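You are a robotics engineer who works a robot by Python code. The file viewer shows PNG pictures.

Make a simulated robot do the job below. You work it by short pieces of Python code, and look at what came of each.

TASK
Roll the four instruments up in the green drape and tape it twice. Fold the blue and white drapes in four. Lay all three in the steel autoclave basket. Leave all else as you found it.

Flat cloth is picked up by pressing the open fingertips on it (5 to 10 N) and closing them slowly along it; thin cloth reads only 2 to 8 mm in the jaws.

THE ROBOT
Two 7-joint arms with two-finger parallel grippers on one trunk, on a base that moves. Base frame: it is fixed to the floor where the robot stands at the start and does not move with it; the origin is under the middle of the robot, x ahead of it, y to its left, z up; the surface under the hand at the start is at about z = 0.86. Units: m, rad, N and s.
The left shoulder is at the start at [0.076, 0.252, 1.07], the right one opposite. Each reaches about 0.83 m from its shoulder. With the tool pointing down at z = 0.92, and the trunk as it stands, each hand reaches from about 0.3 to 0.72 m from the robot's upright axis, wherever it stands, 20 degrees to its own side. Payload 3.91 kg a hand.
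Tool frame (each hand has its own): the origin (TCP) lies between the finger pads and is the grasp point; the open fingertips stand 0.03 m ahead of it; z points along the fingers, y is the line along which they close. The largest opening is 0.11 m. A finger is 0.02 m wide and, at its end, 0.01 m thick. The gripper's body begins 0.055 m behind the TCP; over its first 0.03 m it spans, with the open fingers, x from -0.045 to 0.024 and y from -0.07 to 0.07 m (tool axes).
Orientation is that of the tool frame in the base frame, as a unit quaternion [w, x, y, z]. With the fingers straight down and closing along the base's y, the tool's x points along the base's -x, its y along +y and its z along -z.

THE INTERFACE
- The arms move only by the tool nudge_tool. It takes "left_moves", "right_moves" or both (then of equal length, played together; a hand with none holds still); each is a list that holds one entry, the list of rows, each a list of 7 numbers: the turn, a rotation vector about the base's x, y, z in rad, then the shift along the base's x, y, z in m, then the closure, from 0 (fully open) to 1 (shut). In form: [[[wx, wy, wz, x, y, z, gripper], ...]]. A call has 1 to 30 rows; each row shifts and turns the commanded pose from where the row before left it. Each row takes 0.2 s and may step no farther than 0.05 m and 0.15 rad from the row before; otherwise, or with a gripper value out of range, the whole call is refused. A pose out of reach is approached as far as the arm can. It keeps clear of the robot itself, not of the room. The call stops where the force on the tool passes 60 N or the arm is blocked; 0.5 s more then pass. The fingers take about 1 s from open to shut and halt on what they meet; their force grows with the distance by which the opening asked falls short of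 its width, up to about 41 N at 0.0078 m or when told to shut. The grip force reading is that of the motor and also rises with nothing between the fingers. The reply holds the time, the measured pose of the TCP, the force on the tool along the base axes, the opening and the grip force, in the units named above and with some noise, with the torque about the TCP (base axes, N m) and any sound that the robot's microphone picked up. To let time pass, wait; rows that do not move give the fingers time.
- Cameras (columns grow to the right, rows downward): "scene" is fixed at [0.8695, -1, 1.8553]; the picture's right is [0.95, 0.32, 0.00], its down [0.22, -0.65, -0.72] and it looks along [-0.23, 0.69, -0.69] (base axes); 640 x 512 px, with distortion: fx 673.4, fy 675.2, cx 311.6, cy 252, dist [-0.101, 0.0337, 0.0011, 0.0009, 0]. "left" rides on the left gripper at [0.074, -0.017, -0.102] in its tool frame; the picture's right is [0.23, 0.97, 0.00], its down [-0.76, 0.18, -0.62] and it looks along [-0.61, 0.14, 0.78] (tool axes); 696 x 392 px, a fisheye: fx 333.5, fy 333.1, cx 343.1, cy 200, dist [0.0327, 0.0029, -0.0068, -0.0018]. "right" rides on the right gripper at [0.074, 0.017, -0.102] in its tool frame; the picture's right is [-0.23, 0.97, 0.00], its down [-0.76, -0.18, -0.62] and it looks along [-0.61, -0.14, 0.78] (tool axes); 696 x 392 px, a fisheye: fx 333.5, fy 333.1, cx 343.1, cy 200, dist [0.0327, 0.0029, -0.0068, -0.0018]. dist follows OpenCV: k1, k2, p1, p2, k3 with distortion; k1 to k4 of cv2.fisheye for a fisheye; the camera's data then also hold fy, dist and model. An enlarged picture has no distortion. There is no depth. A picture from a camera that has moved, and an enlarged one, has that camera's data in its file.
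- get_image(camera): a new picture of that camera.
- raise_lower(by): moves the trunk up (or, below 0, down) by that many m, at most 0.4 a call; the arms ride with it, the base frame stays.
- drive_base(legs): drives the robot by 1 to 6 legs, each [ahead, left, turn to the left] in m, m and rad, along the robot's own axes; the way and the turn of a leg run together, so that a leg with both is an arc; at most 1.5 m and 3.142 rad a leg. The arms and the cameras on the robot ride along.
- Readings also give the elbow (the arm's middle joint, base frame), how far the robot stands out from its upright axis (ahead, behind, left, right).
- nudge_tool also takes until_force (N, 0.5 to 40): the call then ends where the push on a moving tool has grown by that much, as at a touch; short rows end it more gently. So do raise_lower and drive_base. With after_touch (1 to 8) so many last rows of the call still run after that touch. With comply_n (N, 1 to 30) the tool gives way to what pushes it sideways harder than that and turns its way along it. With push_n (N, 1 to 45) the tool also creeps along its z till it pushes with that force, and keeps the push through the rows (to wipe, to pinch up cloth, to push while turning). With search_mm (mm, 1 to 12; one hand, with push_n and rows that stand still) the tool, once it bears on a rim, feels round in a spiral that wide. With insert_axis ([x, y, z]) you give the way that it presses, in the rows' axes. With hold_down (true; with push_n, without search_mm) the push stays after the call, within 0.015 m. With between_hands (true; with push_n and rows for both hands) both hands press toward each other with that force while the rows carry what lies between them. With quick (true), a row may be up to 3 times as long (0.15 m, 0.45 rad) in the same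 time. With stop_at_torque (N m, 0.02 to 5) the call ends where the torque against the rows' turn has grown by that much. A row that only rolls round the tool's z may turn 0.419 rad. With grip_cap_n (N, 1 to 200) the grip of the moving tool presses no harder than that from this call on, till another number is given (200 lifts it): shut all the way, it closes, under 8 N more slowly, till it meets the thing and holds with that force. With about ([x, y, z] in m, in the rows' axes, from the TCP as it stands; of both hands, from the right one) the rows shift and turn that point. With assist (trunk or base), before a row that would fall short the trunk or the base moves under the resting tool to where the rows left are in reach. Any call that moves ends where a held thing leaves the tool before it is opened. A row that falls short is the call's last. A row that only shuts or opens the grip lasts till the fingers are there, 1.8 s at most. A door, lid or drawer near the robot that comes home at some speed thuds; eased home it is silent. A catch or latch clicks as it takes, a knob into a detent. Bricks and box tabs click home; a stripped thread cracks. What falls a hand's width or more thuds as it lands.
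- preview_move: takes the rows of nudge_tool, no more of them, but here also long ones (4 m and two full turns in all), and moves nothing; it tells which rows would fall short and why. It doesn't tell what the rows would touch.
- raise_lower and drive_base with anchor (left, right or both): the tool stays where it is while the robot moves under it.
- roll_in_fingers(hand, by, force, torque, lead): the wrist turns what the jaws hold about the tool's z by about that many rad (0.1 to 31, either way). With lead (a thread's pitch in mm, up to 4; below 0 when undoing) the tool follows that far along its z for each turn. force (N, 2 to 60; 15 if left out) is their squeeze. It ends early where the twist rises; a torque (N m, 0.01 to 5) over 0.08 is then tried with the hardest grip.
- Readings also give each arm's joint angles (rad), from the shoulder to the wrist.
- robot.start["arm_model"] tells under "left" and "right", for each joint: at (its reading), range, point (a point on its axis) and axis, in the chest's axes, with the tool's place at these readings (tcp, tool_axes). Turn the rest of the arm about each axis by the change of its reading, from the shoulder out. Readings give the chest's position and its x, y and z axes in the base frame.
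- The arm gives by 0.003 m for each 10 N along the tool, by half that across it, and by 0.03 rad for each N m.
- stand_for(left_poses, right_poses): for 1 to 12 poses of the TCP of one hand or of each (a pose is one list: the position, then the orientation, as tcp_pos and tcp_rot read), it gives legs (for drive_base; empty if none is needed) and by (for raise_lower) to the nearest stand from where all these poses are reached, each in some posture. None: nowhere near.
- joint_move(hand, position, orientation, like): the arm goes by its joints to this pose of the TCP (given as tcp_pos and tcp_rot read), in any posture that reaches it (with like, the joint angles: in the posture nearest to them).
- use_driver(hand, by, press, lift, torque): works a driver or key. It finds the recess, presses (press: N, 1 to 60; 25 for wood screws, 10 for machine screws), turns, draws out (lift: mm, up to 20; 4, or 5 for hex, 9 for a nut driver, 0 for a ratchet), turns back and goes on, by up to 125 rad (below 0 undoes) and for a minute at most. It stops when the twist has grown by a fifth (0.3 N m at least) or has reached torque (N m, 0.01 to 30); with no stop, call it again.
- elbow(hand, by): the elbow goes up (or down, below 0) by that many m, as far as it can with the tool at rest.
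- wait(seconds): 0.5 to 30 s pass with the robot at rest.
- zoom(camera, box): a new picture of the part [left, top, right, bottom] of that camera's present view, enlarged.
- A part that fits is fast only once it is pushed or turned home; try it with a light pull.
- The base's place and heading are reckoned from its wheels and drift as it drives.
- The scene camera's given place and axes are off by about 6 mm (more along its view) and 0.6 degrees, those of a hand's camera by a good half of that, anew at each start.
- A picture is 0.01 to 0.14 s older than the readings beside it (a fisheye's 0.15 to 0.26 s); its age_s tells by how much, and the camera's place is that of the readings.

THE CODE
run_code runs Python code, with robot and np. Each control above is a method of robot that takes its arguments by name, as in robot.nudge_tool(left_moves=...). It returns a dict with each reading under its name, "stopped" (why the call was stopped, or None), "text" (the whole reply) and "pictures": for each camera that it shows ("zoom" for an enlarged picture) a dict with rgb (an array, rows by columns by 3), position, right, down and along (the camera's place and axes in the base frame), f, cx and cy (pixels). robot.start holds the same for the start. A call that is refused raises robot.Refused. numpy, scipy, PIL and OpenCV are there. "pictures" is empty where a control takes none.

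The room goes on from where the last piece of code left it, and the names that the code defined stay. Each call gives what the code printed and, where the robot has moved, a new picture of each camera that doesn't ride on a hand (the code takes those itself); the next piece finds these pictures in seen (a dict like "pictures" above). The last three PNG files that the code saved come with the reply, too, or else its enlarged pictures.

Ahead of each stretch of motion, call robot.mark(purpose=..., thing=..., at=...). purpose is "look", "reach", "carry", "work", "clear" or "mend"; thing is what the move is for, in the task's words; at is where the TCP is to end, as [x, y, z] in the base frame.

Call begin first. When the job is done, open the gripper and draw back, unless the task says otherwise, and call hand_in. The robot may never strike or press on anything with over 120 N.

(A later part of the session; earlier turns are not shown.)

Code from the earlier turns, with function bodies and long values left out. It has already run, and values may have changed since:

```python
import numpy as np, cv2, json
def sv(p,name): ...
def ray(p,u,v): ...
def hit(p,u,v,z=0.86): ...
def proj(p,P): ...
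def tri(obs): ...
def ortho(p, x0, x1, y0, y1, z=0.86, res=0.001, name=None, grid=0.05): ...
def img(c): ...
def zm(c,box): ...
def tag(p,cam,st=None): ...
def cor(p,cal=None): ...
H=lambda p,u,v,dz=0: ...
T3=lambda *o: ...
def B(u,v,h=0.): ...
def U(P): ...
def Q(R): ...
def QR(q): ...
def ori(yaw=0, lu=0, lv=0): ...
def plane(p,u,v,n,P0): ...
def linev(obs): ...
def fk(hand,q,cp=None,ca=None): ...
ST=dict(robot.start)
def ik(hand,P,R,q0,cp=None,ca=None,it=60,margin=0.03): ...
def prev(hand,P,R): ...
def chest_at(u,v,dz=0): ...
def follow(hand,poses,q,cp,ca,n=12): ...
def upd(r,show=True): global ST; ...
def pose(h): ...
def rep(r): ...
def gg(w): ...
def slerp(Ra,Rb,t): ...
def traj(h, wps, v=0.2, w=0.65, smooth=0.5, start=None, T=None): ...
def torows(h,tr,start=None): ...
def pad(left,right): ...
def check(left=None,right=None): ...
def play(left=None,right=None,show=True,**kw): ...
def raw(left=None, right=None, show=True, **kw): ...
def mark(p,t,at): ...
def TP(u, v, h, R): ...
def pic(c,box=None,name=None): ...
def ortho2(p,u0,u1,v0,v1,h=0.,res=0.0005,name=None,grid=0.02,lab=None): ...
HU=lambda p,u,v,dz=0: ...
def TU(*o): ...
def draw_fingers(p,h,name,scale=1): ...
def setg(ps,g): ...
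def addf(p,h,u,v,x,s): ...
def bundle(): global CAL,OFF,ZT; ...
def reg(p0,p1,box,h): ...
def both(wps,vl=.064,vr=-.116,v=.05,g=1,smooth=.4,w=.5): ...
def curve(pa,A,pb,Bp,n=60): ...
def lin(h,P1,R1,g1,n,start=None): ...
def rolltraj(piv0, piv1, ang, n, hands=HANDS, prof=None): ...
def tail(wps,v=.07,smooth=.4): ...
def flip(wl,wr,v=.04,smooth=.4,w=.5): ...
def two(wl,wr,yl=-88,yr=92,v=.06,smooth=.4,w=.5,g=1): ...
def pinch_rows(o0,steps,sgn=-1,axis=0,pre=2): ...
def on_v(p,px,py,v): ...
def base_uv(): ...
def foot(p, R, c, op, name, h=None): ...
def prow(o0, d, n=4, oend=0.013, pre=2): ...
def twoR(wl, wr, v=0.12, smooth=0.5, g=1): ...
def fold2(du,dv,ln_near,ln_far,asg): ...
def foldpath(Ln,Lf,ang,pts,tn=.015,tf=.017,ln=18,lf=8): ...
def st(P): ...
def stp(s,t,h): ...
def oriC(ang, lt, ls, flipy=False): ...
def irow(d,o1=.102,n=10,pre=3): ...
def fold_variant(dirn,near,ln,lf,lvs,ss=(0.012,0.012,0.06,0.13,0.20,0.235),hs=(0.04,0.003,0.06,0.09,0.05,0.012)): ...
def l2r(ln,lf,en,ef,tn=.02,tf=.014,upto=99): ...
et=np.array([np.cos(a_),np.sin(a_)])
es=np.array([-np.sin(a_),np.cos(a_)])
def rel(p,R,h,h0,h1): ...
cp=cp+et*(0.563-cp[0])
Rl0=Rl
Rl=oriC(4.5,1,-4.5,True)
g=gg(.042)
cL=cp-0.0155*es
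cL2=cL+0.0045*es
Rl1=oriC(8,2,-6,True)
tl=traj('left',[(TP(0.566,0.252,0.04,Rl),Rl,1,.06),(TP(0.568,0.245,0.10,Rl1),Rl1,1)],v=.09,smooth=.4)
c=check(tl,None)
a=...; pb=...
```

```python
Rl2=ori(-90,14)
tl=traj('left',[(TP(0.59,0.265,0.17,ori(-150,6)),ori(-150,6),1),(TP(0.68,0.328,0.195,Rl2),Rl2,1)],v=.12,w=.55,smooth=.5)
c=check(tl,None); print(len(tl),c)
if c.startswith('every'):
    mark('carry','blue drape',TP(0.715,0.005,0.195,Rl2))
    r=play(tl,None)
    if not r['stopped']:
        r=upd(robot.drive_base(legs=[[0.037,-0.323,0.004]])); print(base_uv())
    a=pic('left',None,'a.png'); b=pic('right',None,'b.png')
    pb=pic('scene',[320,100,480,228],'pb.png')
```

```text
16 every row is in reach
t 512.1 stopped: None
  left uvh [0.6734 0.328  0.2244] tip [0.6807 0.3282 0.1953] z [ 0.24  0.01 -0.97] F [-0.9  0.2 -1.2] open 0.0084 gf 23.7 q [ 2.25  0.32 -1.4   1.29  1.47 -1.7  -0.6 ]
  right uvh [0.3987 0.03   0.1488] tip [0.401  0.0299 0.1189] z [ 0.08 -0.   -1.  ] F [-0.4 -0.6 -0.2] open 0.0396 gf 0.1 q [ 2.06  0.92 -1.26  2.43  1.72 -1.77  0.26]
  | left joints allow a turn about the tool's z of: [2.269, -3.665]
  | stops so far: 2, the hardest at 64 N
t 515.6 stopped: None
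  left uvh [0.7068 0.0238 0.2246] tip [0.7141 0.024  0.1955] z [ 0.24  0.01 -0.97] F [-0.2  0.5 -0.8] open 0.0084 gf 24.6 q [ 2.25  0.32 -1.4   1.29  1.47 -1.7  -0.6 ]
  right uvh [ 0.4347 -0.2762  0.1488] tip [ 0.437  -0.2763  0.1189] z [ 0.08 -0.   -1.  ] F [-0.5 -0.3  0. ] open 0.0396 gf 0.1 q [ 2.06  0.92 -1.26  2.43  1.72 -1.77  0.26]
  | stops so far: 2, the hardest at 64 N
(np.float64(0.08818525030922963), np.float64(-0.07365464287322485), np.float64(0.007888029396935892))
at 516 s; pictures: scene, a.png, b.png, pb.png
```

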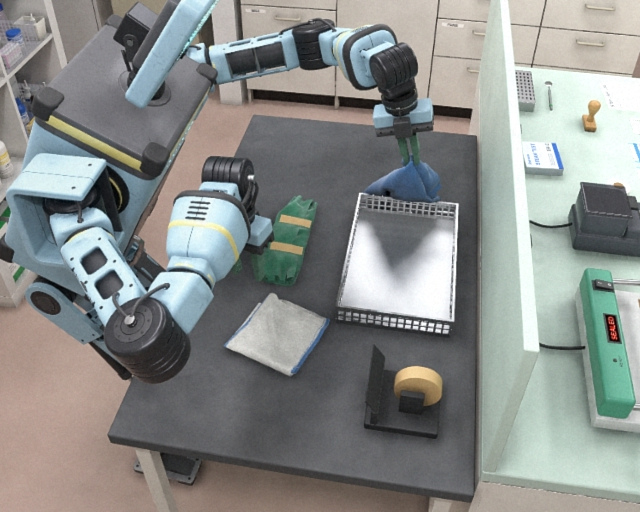

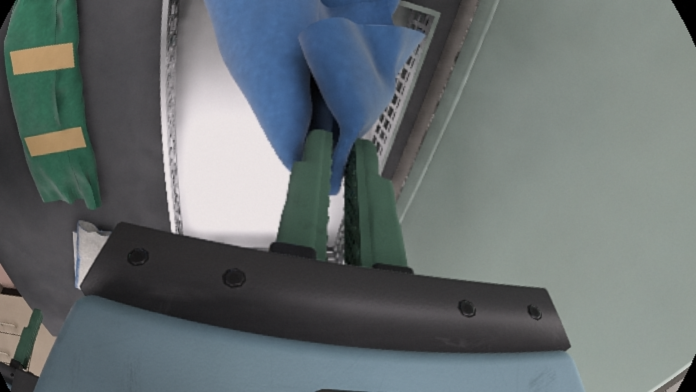

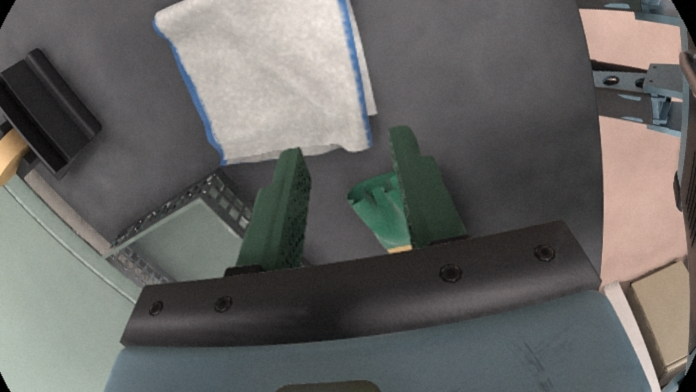

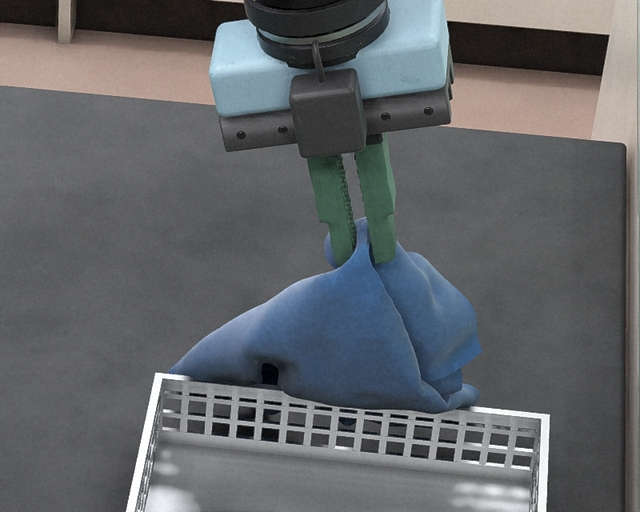

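```python
a=pic('left',[150,0,542,392],'a.png')
pb=pic('scene',[355,145,455,225],'pb.png')
a2=pic('left',[190,0,450,200],'a2.png')
```

```text
at 516 s; pictures: a.png, pb.png, a2.png
```

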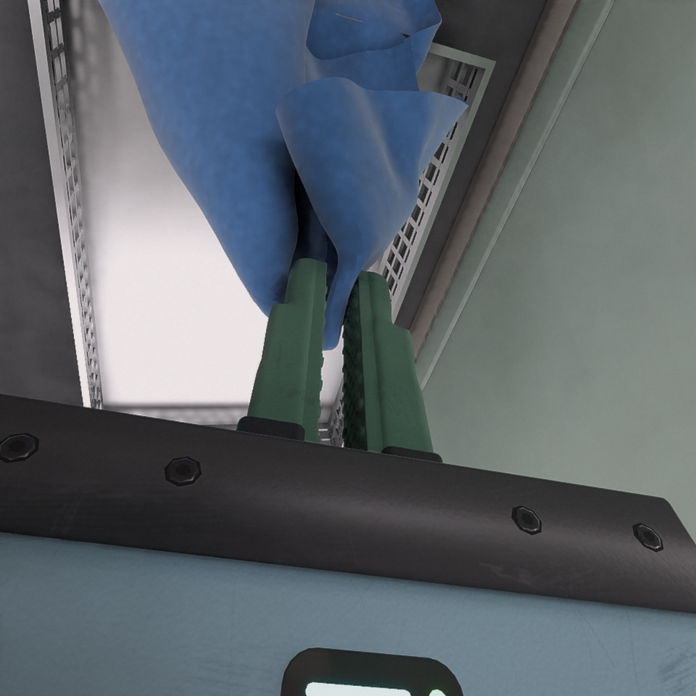

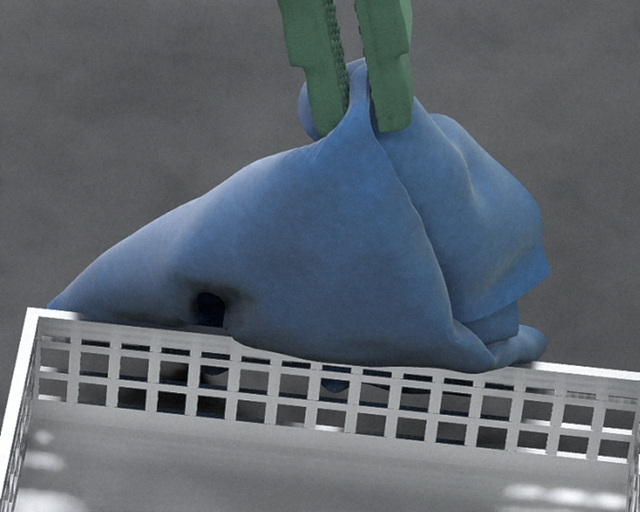

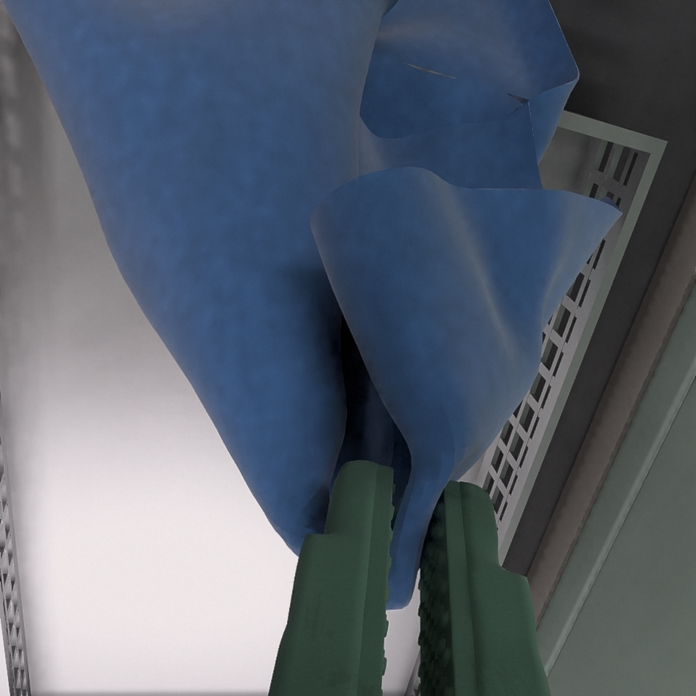

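```python
Rl3=ori(-90,16)
tl=traj('left',[(TP(0.70,0.10,0.235,Rl2),Rl2,1),(TP(0.66,0.20,0.28,Rl3),Rl3,1)],v=.1,smooth=.5)
c=check(tl,None); print(len(tl),c)
if c.startswith('every'):
    mark('mend','blue drape',TP(0.66,0.20,0.28,Rl3))
    r=play(tl,None)
    a=pic('left',[150,0,542,392],'a.png')
    b=pic('right',None,'b.png')
    pb=pic('scene',[310,50,470,178],'pb.png')
```

```text
13 every row is in reach
t 519.0 stopped: None
  left uvh [0.6524 0.1994 0.308 ] tip [0.6605 0.1995 0.2792] z [ 0.27  0.   -0.96] F [-0.3  0.1 -0.9] open 0.0086 gf 24.4 q [ 2.41  0.78 -1.38  1.55  1.61 -1.82 -0.78]
  right uvh [ 0.4346 -0.2769  0.1488] tip [ 0.4369 -0.2769  0.1189] z [ 0.08 -0.   -1.  ] F [-0.4 -0.4 -0.1] open 0.0396 gf 0.1 q [ 2.06  0.92 -1.26  2.43  1.72 -1.77  0.26]
  | left joints allow a turn about the tool's z of: [2.094, -3.665]
  | stops so far: 2, the hardest at 64 N
at 520 s; pictures: scene, a.png, b.png, pb.png
```

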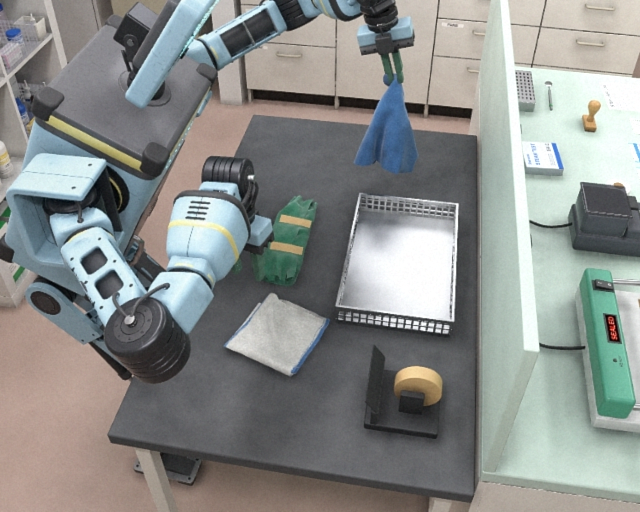

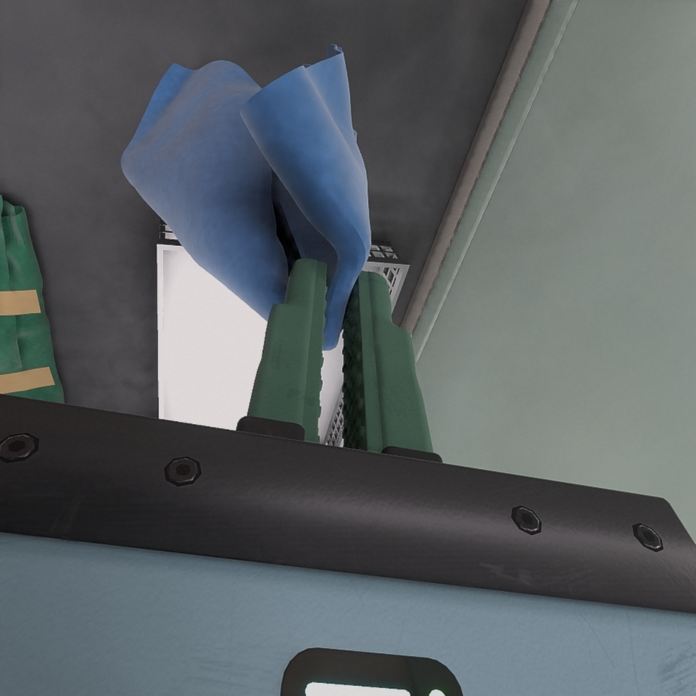

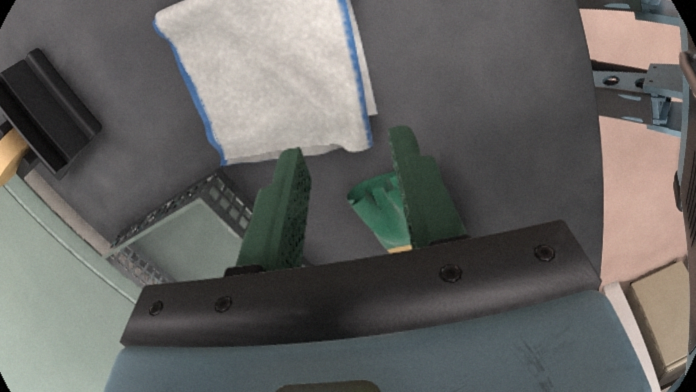

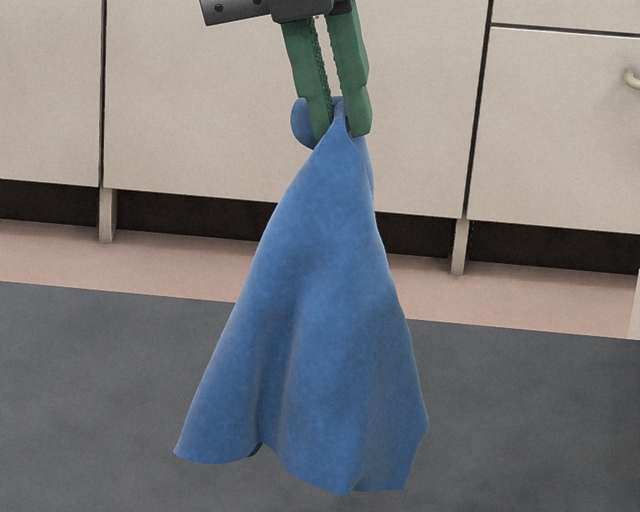

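```python
mark('mend','blue drape',TP(0.617,0.50,0.28,Rl3))
r=upd(robot.drive_base(legs=[[-0.040,0.304,0.0]])); print(base_uv())
a=pic('left',[150,0,542,392],'a.png')
b=pic('right',None,'b.png')
pb=pic('scene',[300,0,460,128],'pb.png')
```

```text
t 524.0 stopped: None
  left uvh [0.6139 0.505  0.3082] tip [0.6221 0.5051 0.2794] z [ 0.27  0.   -0.96] F [-0.8  0.1 -1.2] open 0.0086 gf 24.4 q [ 2.41  0.78 -1.38  1.55  1.61 -1.82 -0.78]
  right uvh [0.3939 0.0301 0.1489] tip [0.3962 0.03   0.119 ] z [ 0.08 -0.   -1.  ] F [-0.2 -0.4 -0.2] open 0.0396 gf 0.2 q [ 2.06  0.92 -1.26  2.43  1.72 -1.77  0.26]
  | stops so far: 2, the hardest at 64 N
(np.float64(0.051651815051755874), np.float64(0.23495159184715148), np.float64(-0.33588664768155674))
at 525 s; pictures: scene, a.png, b.png, pb.png
```

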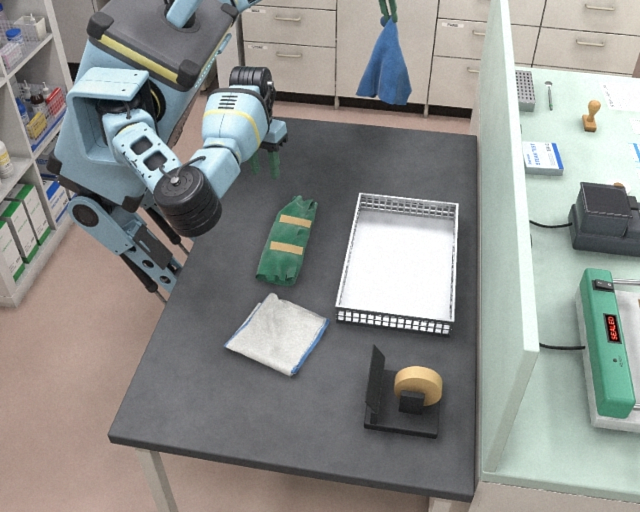

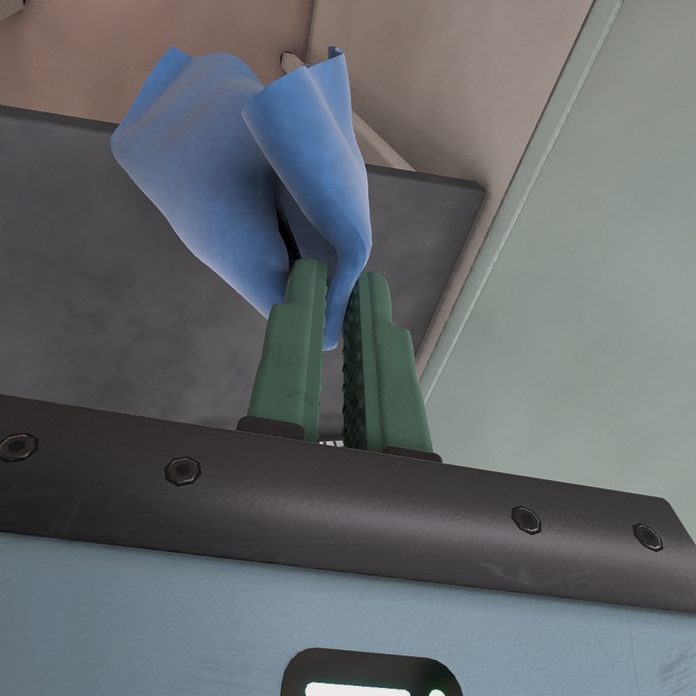

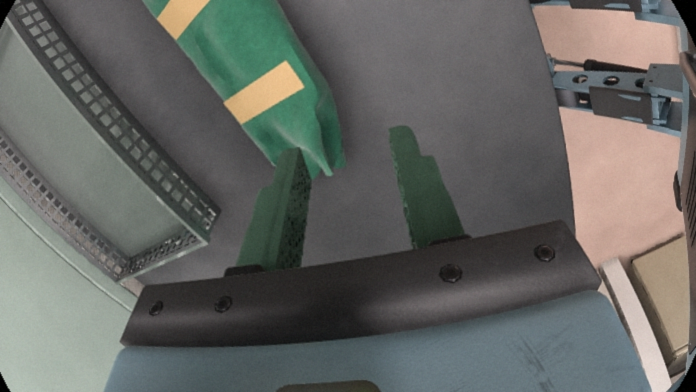

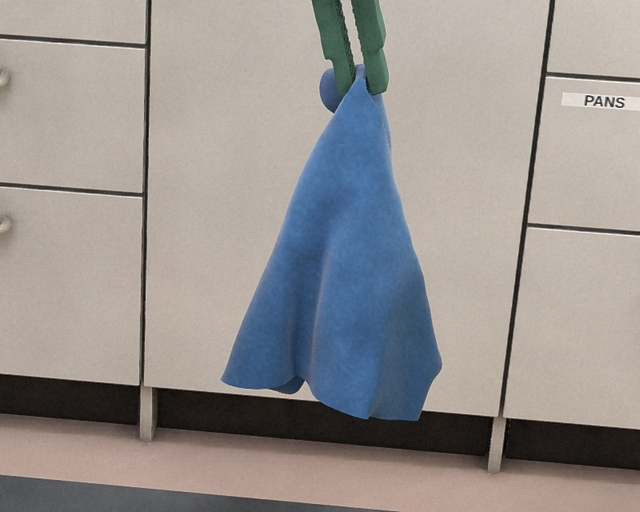

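```python
R0_=ori(0,8,4)
tl=traj('left',[(TP(0.56,0.38,0.285,ori(-45,12,4)),ori(-45,12,4),1),(TP(0.50,0.295,0.28,R0_),R0_,1)],v=.12,w=.6,smooth=.6)
c=check(tl,None); print(len(tl),c)
if c.startswith('every'):
    mark('mend','blue drape',TP(0.50,0.295,0.28,R0_))
    r=play(tl,None)
    a=pic('left',[150,0,542,392],'a.png')
    b=pic('right',[150,0,542,392],'b.png')
    pb=pic('scene',[250,20,410,148],'pb.png')
```

```text
17 every row is in reach
t 528.7 stopped: None
  left uvh [0.4957 0.2931 0.3101] tip [0.5    0.2953 0.2805] z [ 0.14  0.07 -0.99] F [-0.3  0.1 -0.6] open 0.002 gf 25.3 q [ 2.61  0.35 -1.51  1.69  1.96 -1.79  1.38]
  right uvh [0.394  0.0301 0.1489] tip [0.3963 0.03   0.119 ] z [ 0.08 -0.   -1.  ] F [-0.5 -0.3 -0.2] open 0.0396 gf 0.0 q [ 2.06  0.92 -1.26  2.43  1.73 -1.77  0.26]
  | left joints allow a turn about the tool's z of: [4.363, -1.745]
  | stops so far: 2, the hardest at 64 N
at 530 s; pictures: scene, a.png, b.png, pb.png
```

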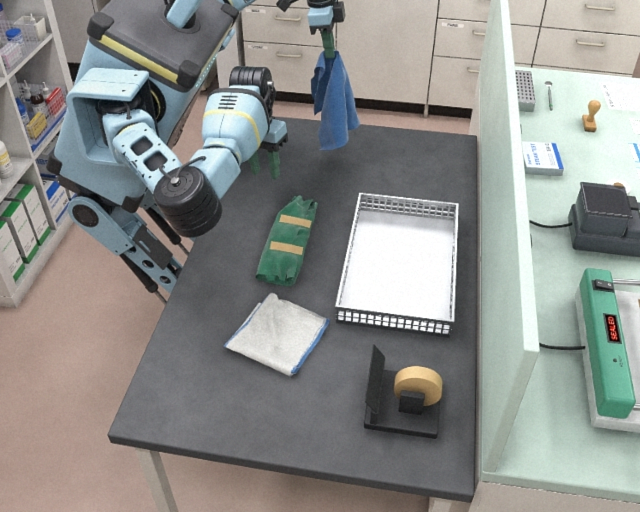

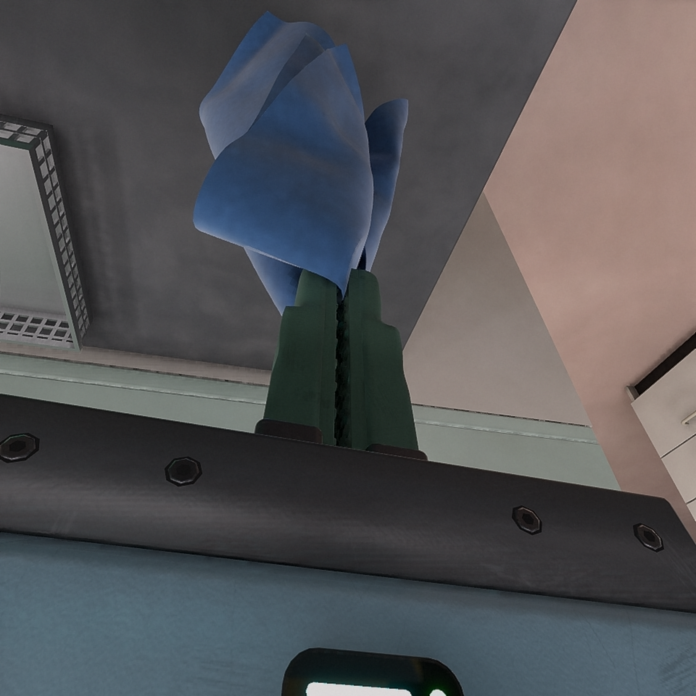

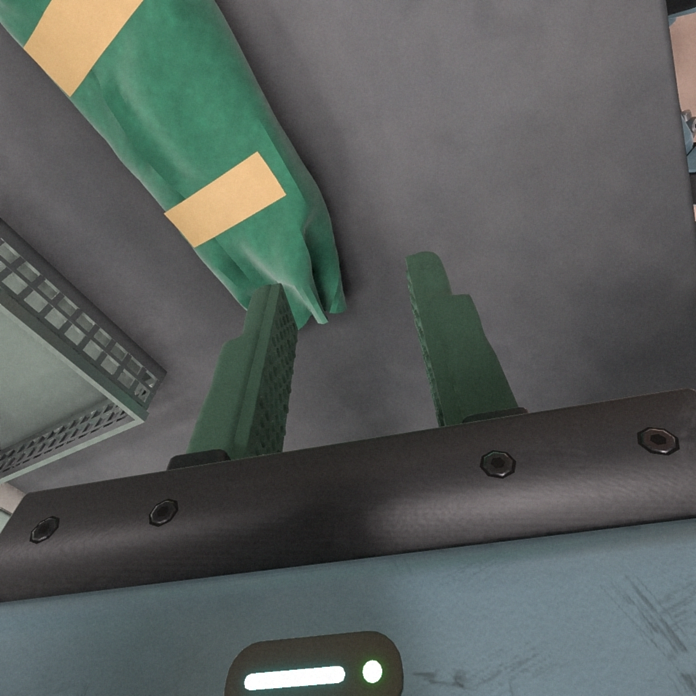

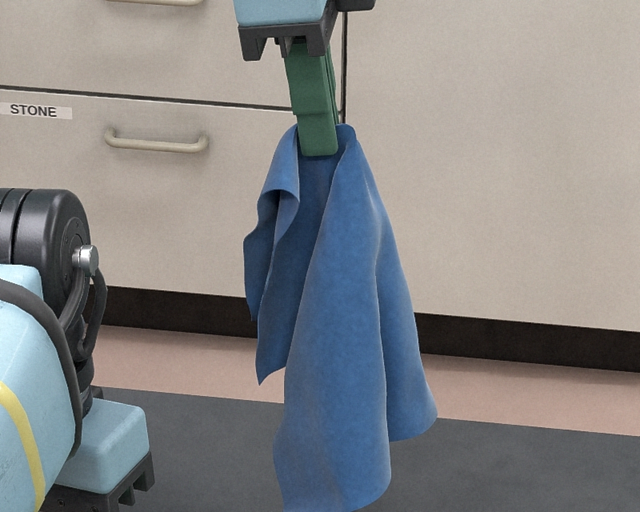

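```python
R1_=ori(0,10,0)
tl=traj('left',[(TP(0.505,0.295,0.255,R0_),R0_,1),(TP(0.58,0.293,0.19,R1_),R1_,1),(TP(0.70,0.29,0.075,R1_),R1_,1)],v=.09,smooth=.5)
c=check(tl,None); print(len(tl),c)
if c.startswith('every'):
    mark('mend','blue drape',TP(0.70,0.29,0.075,R1_))
    r=play(tl,None)
    a=pic('left',[150,0,542,392],'a.png')
    b=pic('right',None,'b.png')
    pb=pic('scene',[290,90,430,202],'pb.png')
```

```text
19 every row is in reach
t 534.3 stopped: None
  left uvh [0.6949 0.2898 0.1039] tip [0.7001 0.2897 0.0744] z [ 0.17 -0.   -0.99] F [-0.4  0.6 -0.9] open 0.002 gf 24.9 q [ 2.18  0.18 -1.7   1.09  1.59 -1.43  0.92]
  right uvh [0.3939 0.0301 0.1489] tip [0.3962 0.03   0.119 ] z [ 0.08 -0.   -1.  ] F [-0.2 -0.5 -0.2] open 0.0396 gf 0.0 q [ 2.06  0.92 -1.26  2.43  1.72 -1.77  0.26]
  | left joints allow a turn about the tool's z of: [3.84, -2.094]
  | stops so far: 2, the hardest at 64 N
at 534 s; pictures: scene, a.png, b.png, pb.png
```

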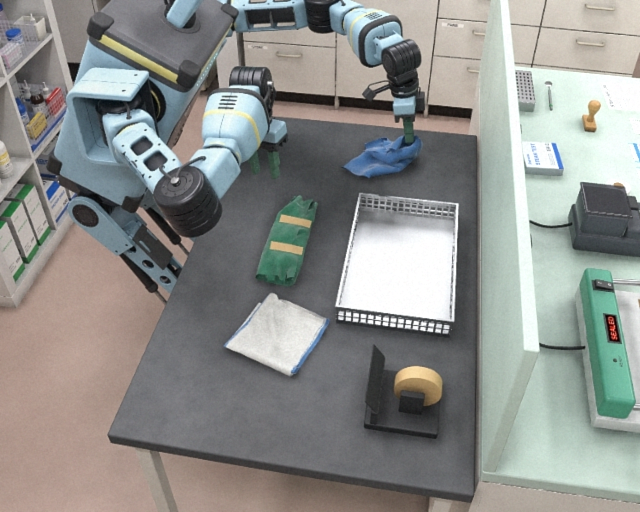

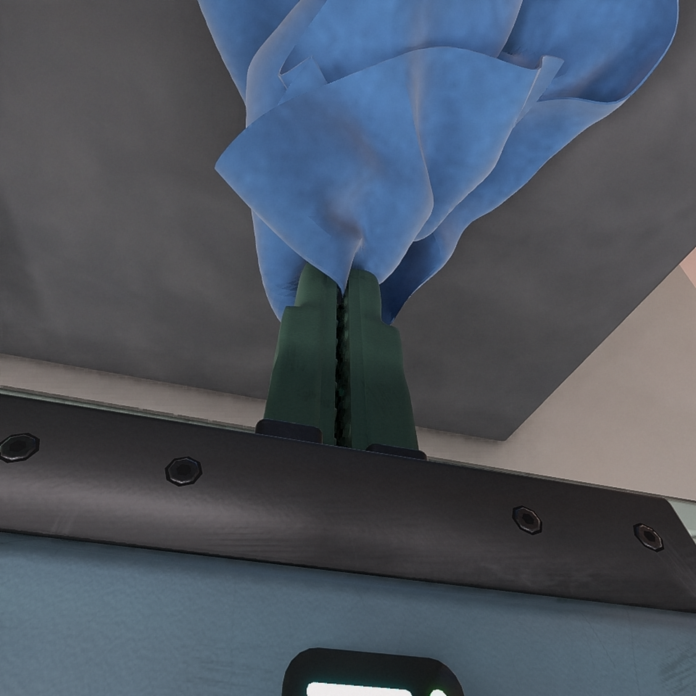

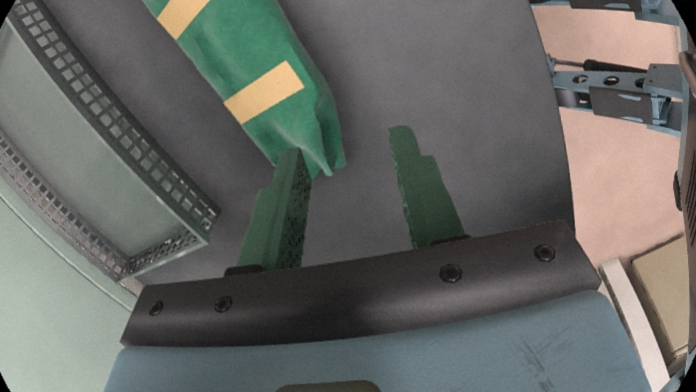

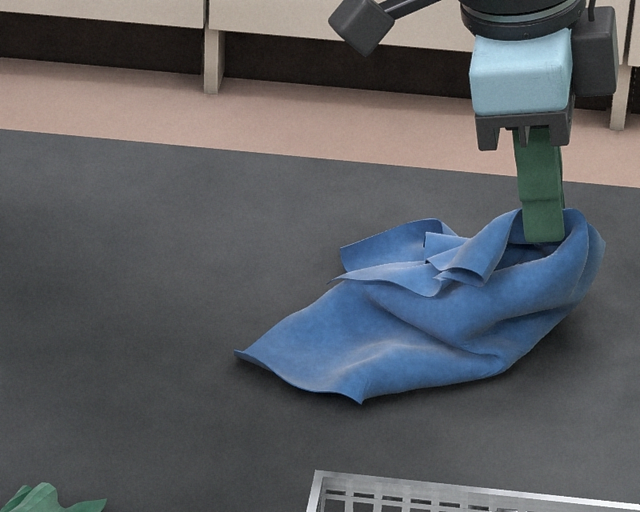

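```python
pb=pic('scene',[338,122,428,194],'pb.png')
a=pic('left',[100,0,600,200],'a.png')
a0=pic('left',None,'a0.png')
```

```text
at 534 s; pictures: pb.png, a.png, a0.png
```

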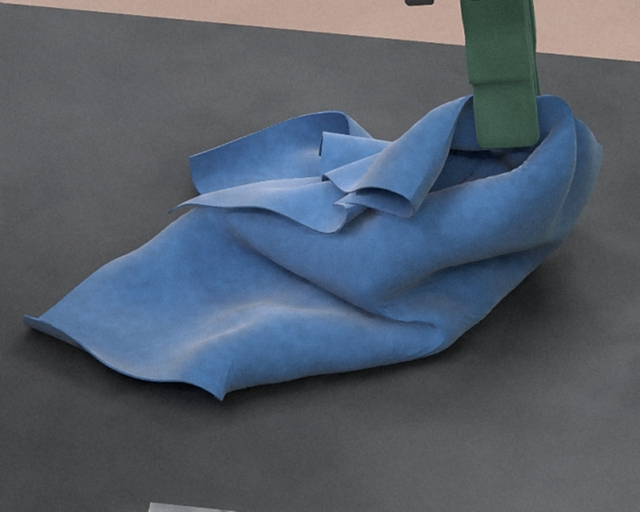

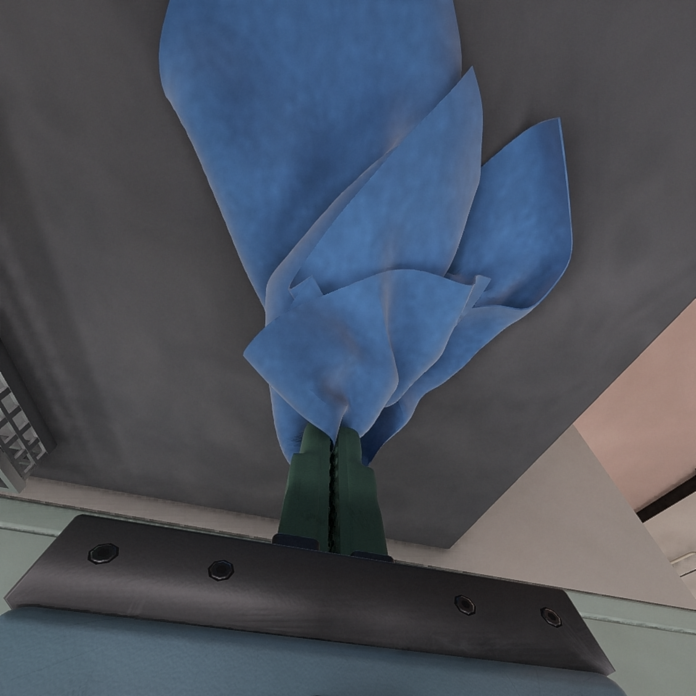

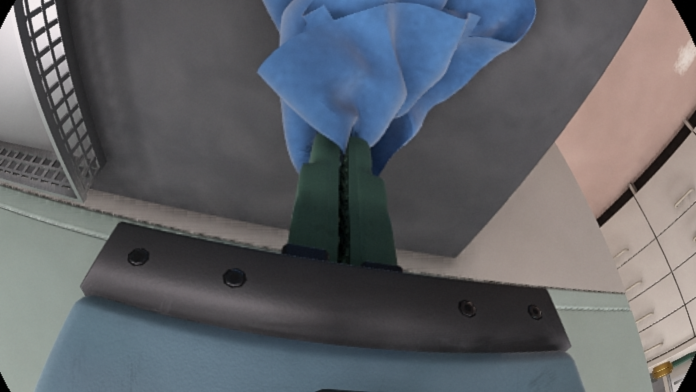

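```python
a2=pic('left',[130,0,560,20],'a2.png')
print('K1',HU(pb,24,320,.004),'wing end',HU(pb,223,400,.003))
print('tip2',TU((pb,168,212),(a,472,66)))
print('K3',TU((pb,190,157),(a,559,118)))
print('K4',TU((pb,323,133),(a,490,279)))
print('K5',TU((pb,335,204),(a,310,278)))
```

```text
K1 [0.5378 0.2458 0.004 ] wing end [0.6125 0.2116 0.003 ]
tip2 (array([0.5819, 0.3072, 0.0127]), array([0.0007, 0.0007]))
K3 (array([0.5856, 0.342 , 0.0137]), array([0.0006, 0.0006]))
K4 (array([0.6325, 0.3398, 0.0304]), array([0.0004, 0.0004]))
K5 (array([0.6433, 0.2677, 0.05  ]), array([0.0003, 0.0003]))
at 534 s; pictures: a2.png
```

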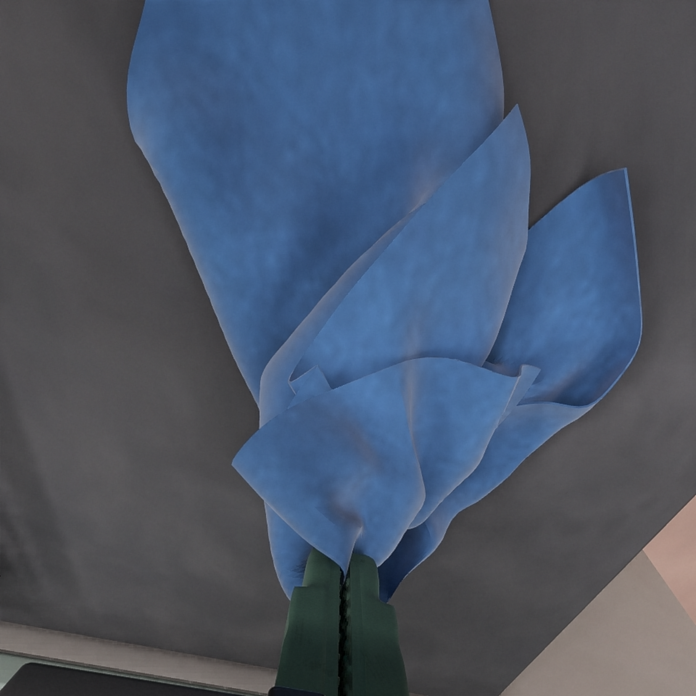

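```python
print('E2',HU(pb,60,334,.005),HU(pb,100,360,.003),HU(pb,150,381,.003),'E1',HU(pb,40,315,.002),HU(pb,100,267,.003))
print('K3 E2',HU(a2,590,178,.005),HU(a2,528,230,.003),'hem',HU(a2,640,330,.016))
Rr=ori(-28,0.5,0.9); g=gg(.031)
K1=np.array([0.538,0.246]); e=np.array([np.cos(np.radians(-28)),np.sin(np.radians(-28))]); n_=np.array([-e[1],e[0]])
cR=K1+0.009*e+0.0115*n_
Rl=ori(-62,3,1)
tl=traj('left',[(TP(0.722,0.29,0.045,R1_),R1_,1,.06),(TP(0.724,0.29,0.047,R1_),R1_,gg(.03)),(TP(0.725,0.30,0.10,R1_),R1_,g,.1),(TP(0.66,0.39,0.11,ori(-40,6)),ori(-40,6),g),(TP(0.61,0.415,0.09,Rl),Rl,g)],v=.14,smooth=.4)
P,R=pose('right')
tr=traj('right',[(TP(0.43,0.11,0.11,ori(30,3)),ori(30,3),g,.06),(TP(0.51,0.22,0.075,ori(-20,1)),ori(-20,1),g),(TP(*cR,0.05,Rr),Rr,g),(TP(*cR,0.028,Rr),Rr,g,.05)],v=.14,smooth=.5,T=len(tl)*.2+.4)
c=check(tl,tr); print(len(tl),len(tr),c)
```

```text
E2 [0.5517 0.2382 0.005 ] [0.5674 0.2279 0.003 ] [0.5862 0.2185 0.003 ] E1 [0.5426 0.2524 0.002 ] [0.5599 0.2834 0.003 ]
K3 E2 [0.5892 0.3366 0.005 ] [0.6032 0.3255 0.003 ] hem [0.6165 0.3715 0.016 ]
18 21 every row is in reach
at 534 s; pictures: scene
```

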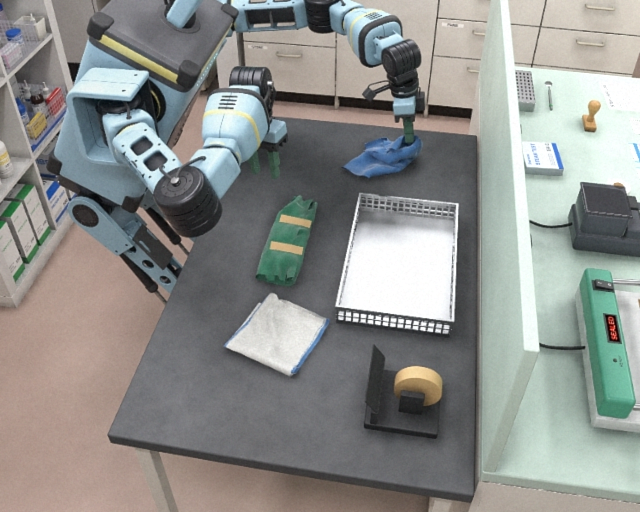

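```python
mark('mend','blue drape',TP(*cR,0.001,Rr))
r=play(tl,tr)
b=pic('right',[200,30,490,320],'b.png'); foot(b,Rr,(*cR,0.001),0.031,'b.png')
a=pic('left',[150,0,542,392],'a.png')
pb=pic('scene',[330,122,430,202],'pb.png')
```

```text
t 538.9 stopped: None
  left uvh [0.6087 0.414  0.1205] tip [0.6102 0.4146 0.0906] z [ 0.05  0.02 -1.  ] F [ 0.1  0.4 -1.1] open 0.0308 gf 0.1 q [ 2.25  0.61 -1.69  1.6   1.67 -1.54 -0.09]
  right uvh [0.5516 0.2512 0.0579] tip [0.5518 0.2516 0.0279] z [ 0.    0.01 -1.  ] F [-0.5 -0.5 -0.2] open 0.0308 gf 0.0 q [ 1.98  0.15 -1.5   1.48  1.48 -1.61  1.81]
  | left joints allow a turn about the tool's z of: [2.793, -3.142]
  | right joints allow a turn about the tool's z of: [1.222, -4.712]
  | stops so far: 2, the hardest at 64 N
at 539 s; pictures: scene, b.png, a.png, pb.png
```

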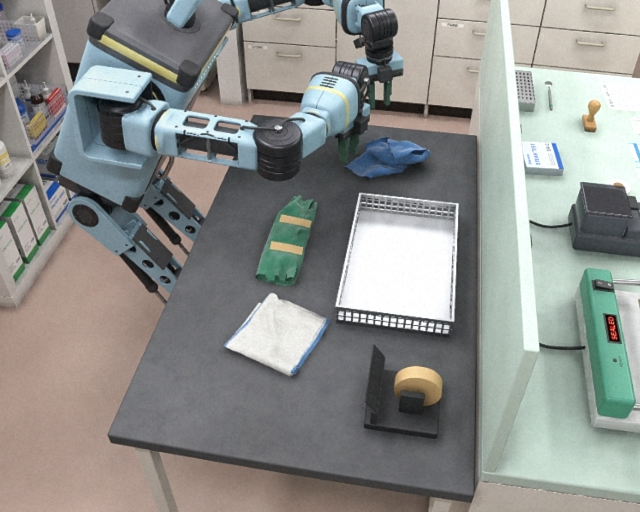

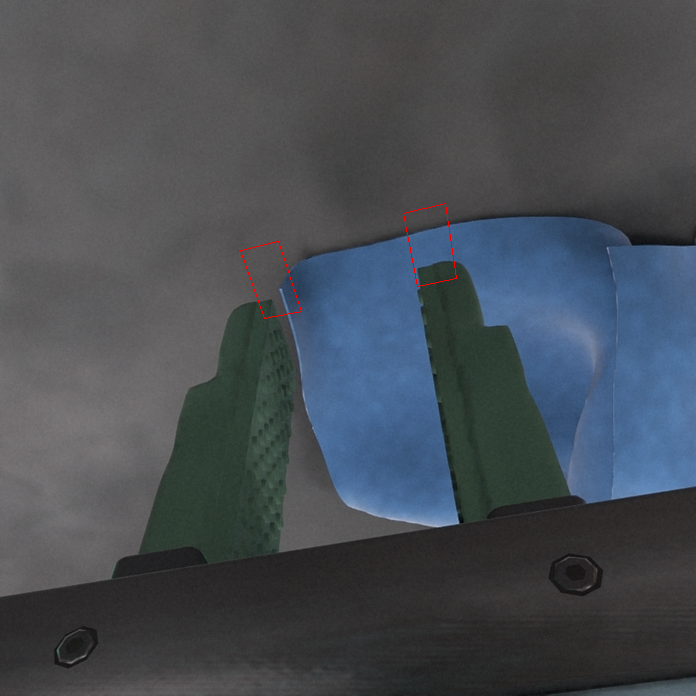

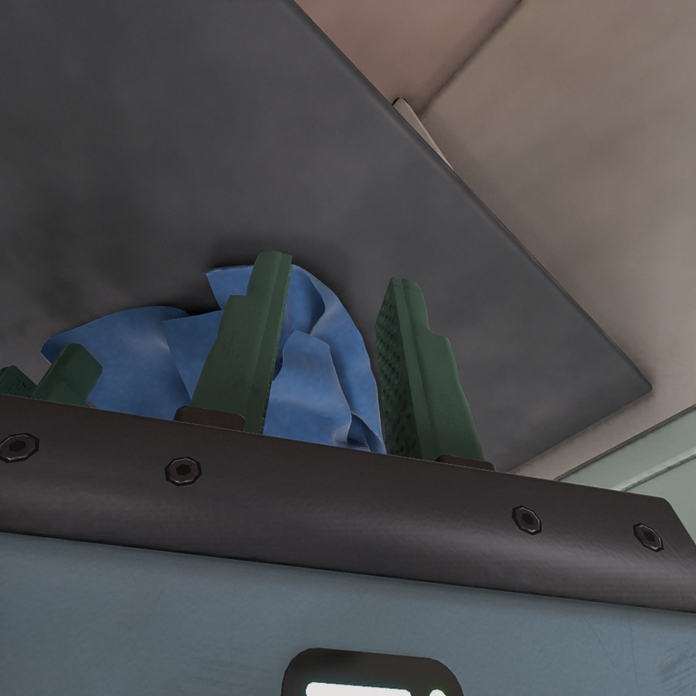

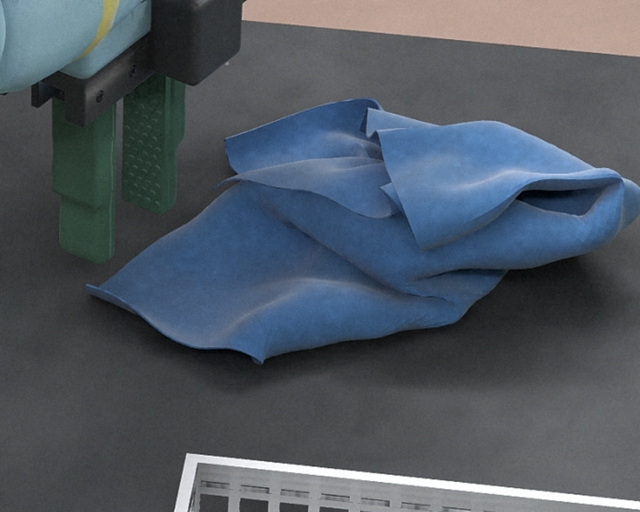

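```python
Kt,err=TU((b,281,290),(pb,86,285)); print(Kt,err,'base',HU(b,297,262,.001),'E1',HU(b,410,235,.002),'E2',HU(b,300,365,.006),HU(b,313,430,.003))
print('wing',TU((b,347,505),(pb,262,363)))
e=np.array([np.cos(np.radians(-30)),np.sin(np.radians(-30))]); n_=np.array([-e[1],e[0]])
Rr=ori(-30,0.5,0.8)
cR=Kt[:2]+0.009*e+0.0125*n_; print(cR)
foot(b,Rr,(*cR,0.001),0.031,'b.png')
```

```text
[0.5429 0.2385 0.011 ] [0.0012 0.0012] base [0.5422 0.2425 0.001 ] E1 [0.5551 0.2682 0.002 ] E2 [0.5628 0.2241 0.006 ] [0.5835 0.2095 0.003 ]
wing (array([0.6141, 0.2   , 0.0083]), array([0.0038, 0.0038]))
[0.5569 0.2448]
at 539 s; pictures: b.png
```

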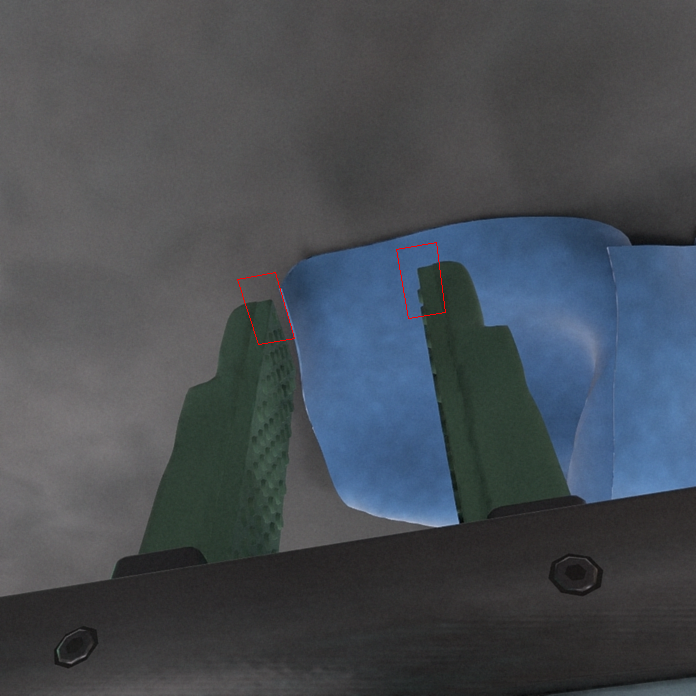

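```python
o0=.023; g=gg(o0)
cR=Kt[:2]+0.007*e+(o0/2-0.005)*n_
r=play(None,traj('right',[(TP(*cR,0.02,Rr),Rr,g),(TP(*cR,0.002,Rr),Rr,g)],v=.04,smooth=.3))
b=pic('right',[230,60,490,320],'b0.png')
```

```text
t 540.4 stopped: None
  left uvh [0.6087 0.414  0.1204] tip [0.6102 0.4146 0.0905] z [ 0.05  0.02 -1.  ] F [ 0.2  0.5 -1.3] open 0.0308 gf 0.1 q [ 2.25  0.61 -1.69  1.6   1.67 -1.54 -0.09]
  right uvh [0.5513 0.2395 0.0319] tip [0.5517 0.2399 0.0019] z [ 0.01  0.01 -1.  ] F [-0.4 -0.4 -0.1] open 0.0238 gf 0.2 q [ 1.94  0.18 -1.52  1.52  1.44 -1.57  1.83]
  | right joints allow a turn about the tool's z of: [1.222, -4.712]
  | stops so far: 2, the hardest at 64 N
at 540 s; pictures: scene, b0.png
```

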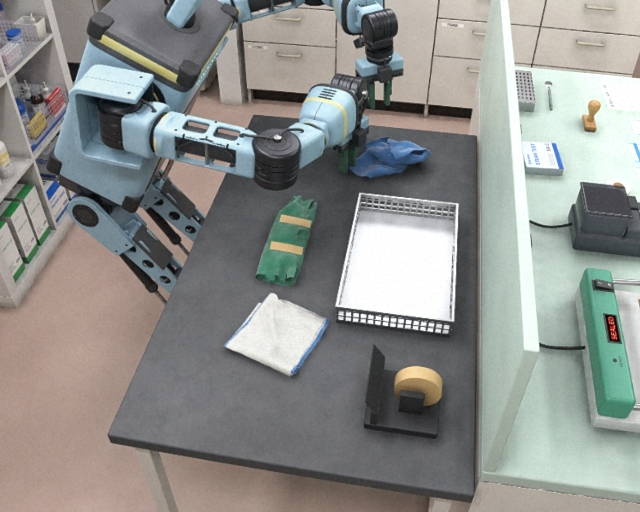

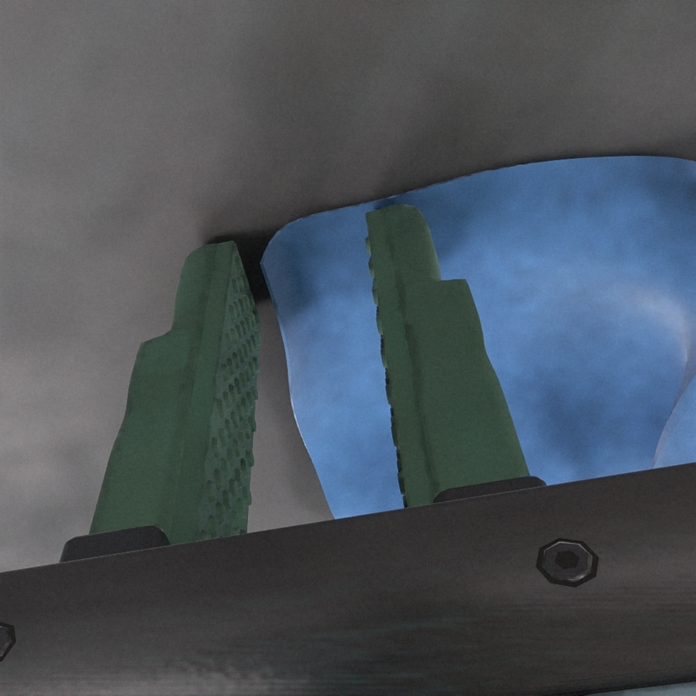

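```python
r=raw(None,prow(.023,np.r_[-n_,0],n=2,pre=3),push_n=6,grip_cap_n=31)
if ST['right_opening']>0.0009:
    P,R=pose('right'); t0=U(P+R[:,2]*.03)
    Rr1=ori(45,4)
    tr=traj('right',[(TP(t0[0]-.002,t0[1]-.005,0.03,ori(-22,1)),ori(-22,1),1,.08),(TP(0.535,0.185,0.06,Rr1),Rr1,1)],v=.08,smooth=.4)
    Rl=ori(-42,0.6,0.7)
    tl=traj('left',[(TP(0.607,0.40,0.085,ori(-55,2)),ori(-55,2),gg(.031),.02),(TP(0.603,0.352,0.06,Rl),Rl,gg(.031))],v=.06,smooth=.4,T=len(tr)*.2)
    c=check(tl,tr); print(len(tl),len(tr),c)
    if c.startswith('every'):
        mark('mend','blue drape',TP(0.535,0.185,0.06,Rr1))
        r=play(tl,tr)
b=pic('right',[200,30,490,320],'b.png')
a=pic('left',[200,30,490,320],'a.png')
pb=pic('scene',[330,122,430,202],'pb.png')
```

```text
t 542.3 stopped: None
  left uvh [0.6083 0.4139 0.1206] tip [0.6098 0.4144 0.0907] z [ 0.05  0.02 -1.  ] F [ 0.3  0.5 -1.1] open 0.0308 gf 0.1 q [ 2.25  0.61 -1.69  1.6   1.67 -1.54 -0.09]
  right uvh [0.5469 0.2318 0.031 ] tip [0.5473 0.2325 0.001 ] z [ 0.01  0.02 -1.  ] F [-0.5  0.8  5.8] open 0.0015 gf 41.1 q [ 1.93  0.22 -1.52  1.56  1.43 -1.57  1.85]
  | right joints allow a turn about the tool's z of: [1.222, -4.712]
  | stops so far: 2, the hardest at 64 N
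13 13 every row is in reach
t 545.3 stopped: None
  left uvh [0.6031 0.3522 0.0892] tip [0.6035 0.3526 0.0592] z [ 0.01  0.01 -1.  ] F [-0.4  0.6 -1.2] open 0.0308 gf 0.1 q [ 2.19  0.46 -1.71  1.54  1.67 -1.5   0.34]
  right uvh [0.5337 0.1843 0.0869] tip [0.5358 0.1844 0.057 ] z [ 0.07  0.   -1.  ] F [-0.3 -0.3 -0.2] open 0.0015 gf 40.7 q [ 2.05  0.36 -1.51  1.76  1.5  -1.61  0.6 ]
  | left joints allow a turn about the tool's z of: [3.316, -2.618]
  | right joints allow a turn about the tool's z of: [2.443, -3.491]
  | stops so far: 2, the hardest at 64 N
at 545 s; pictures: scene, b.png, a.png, pb.png
```

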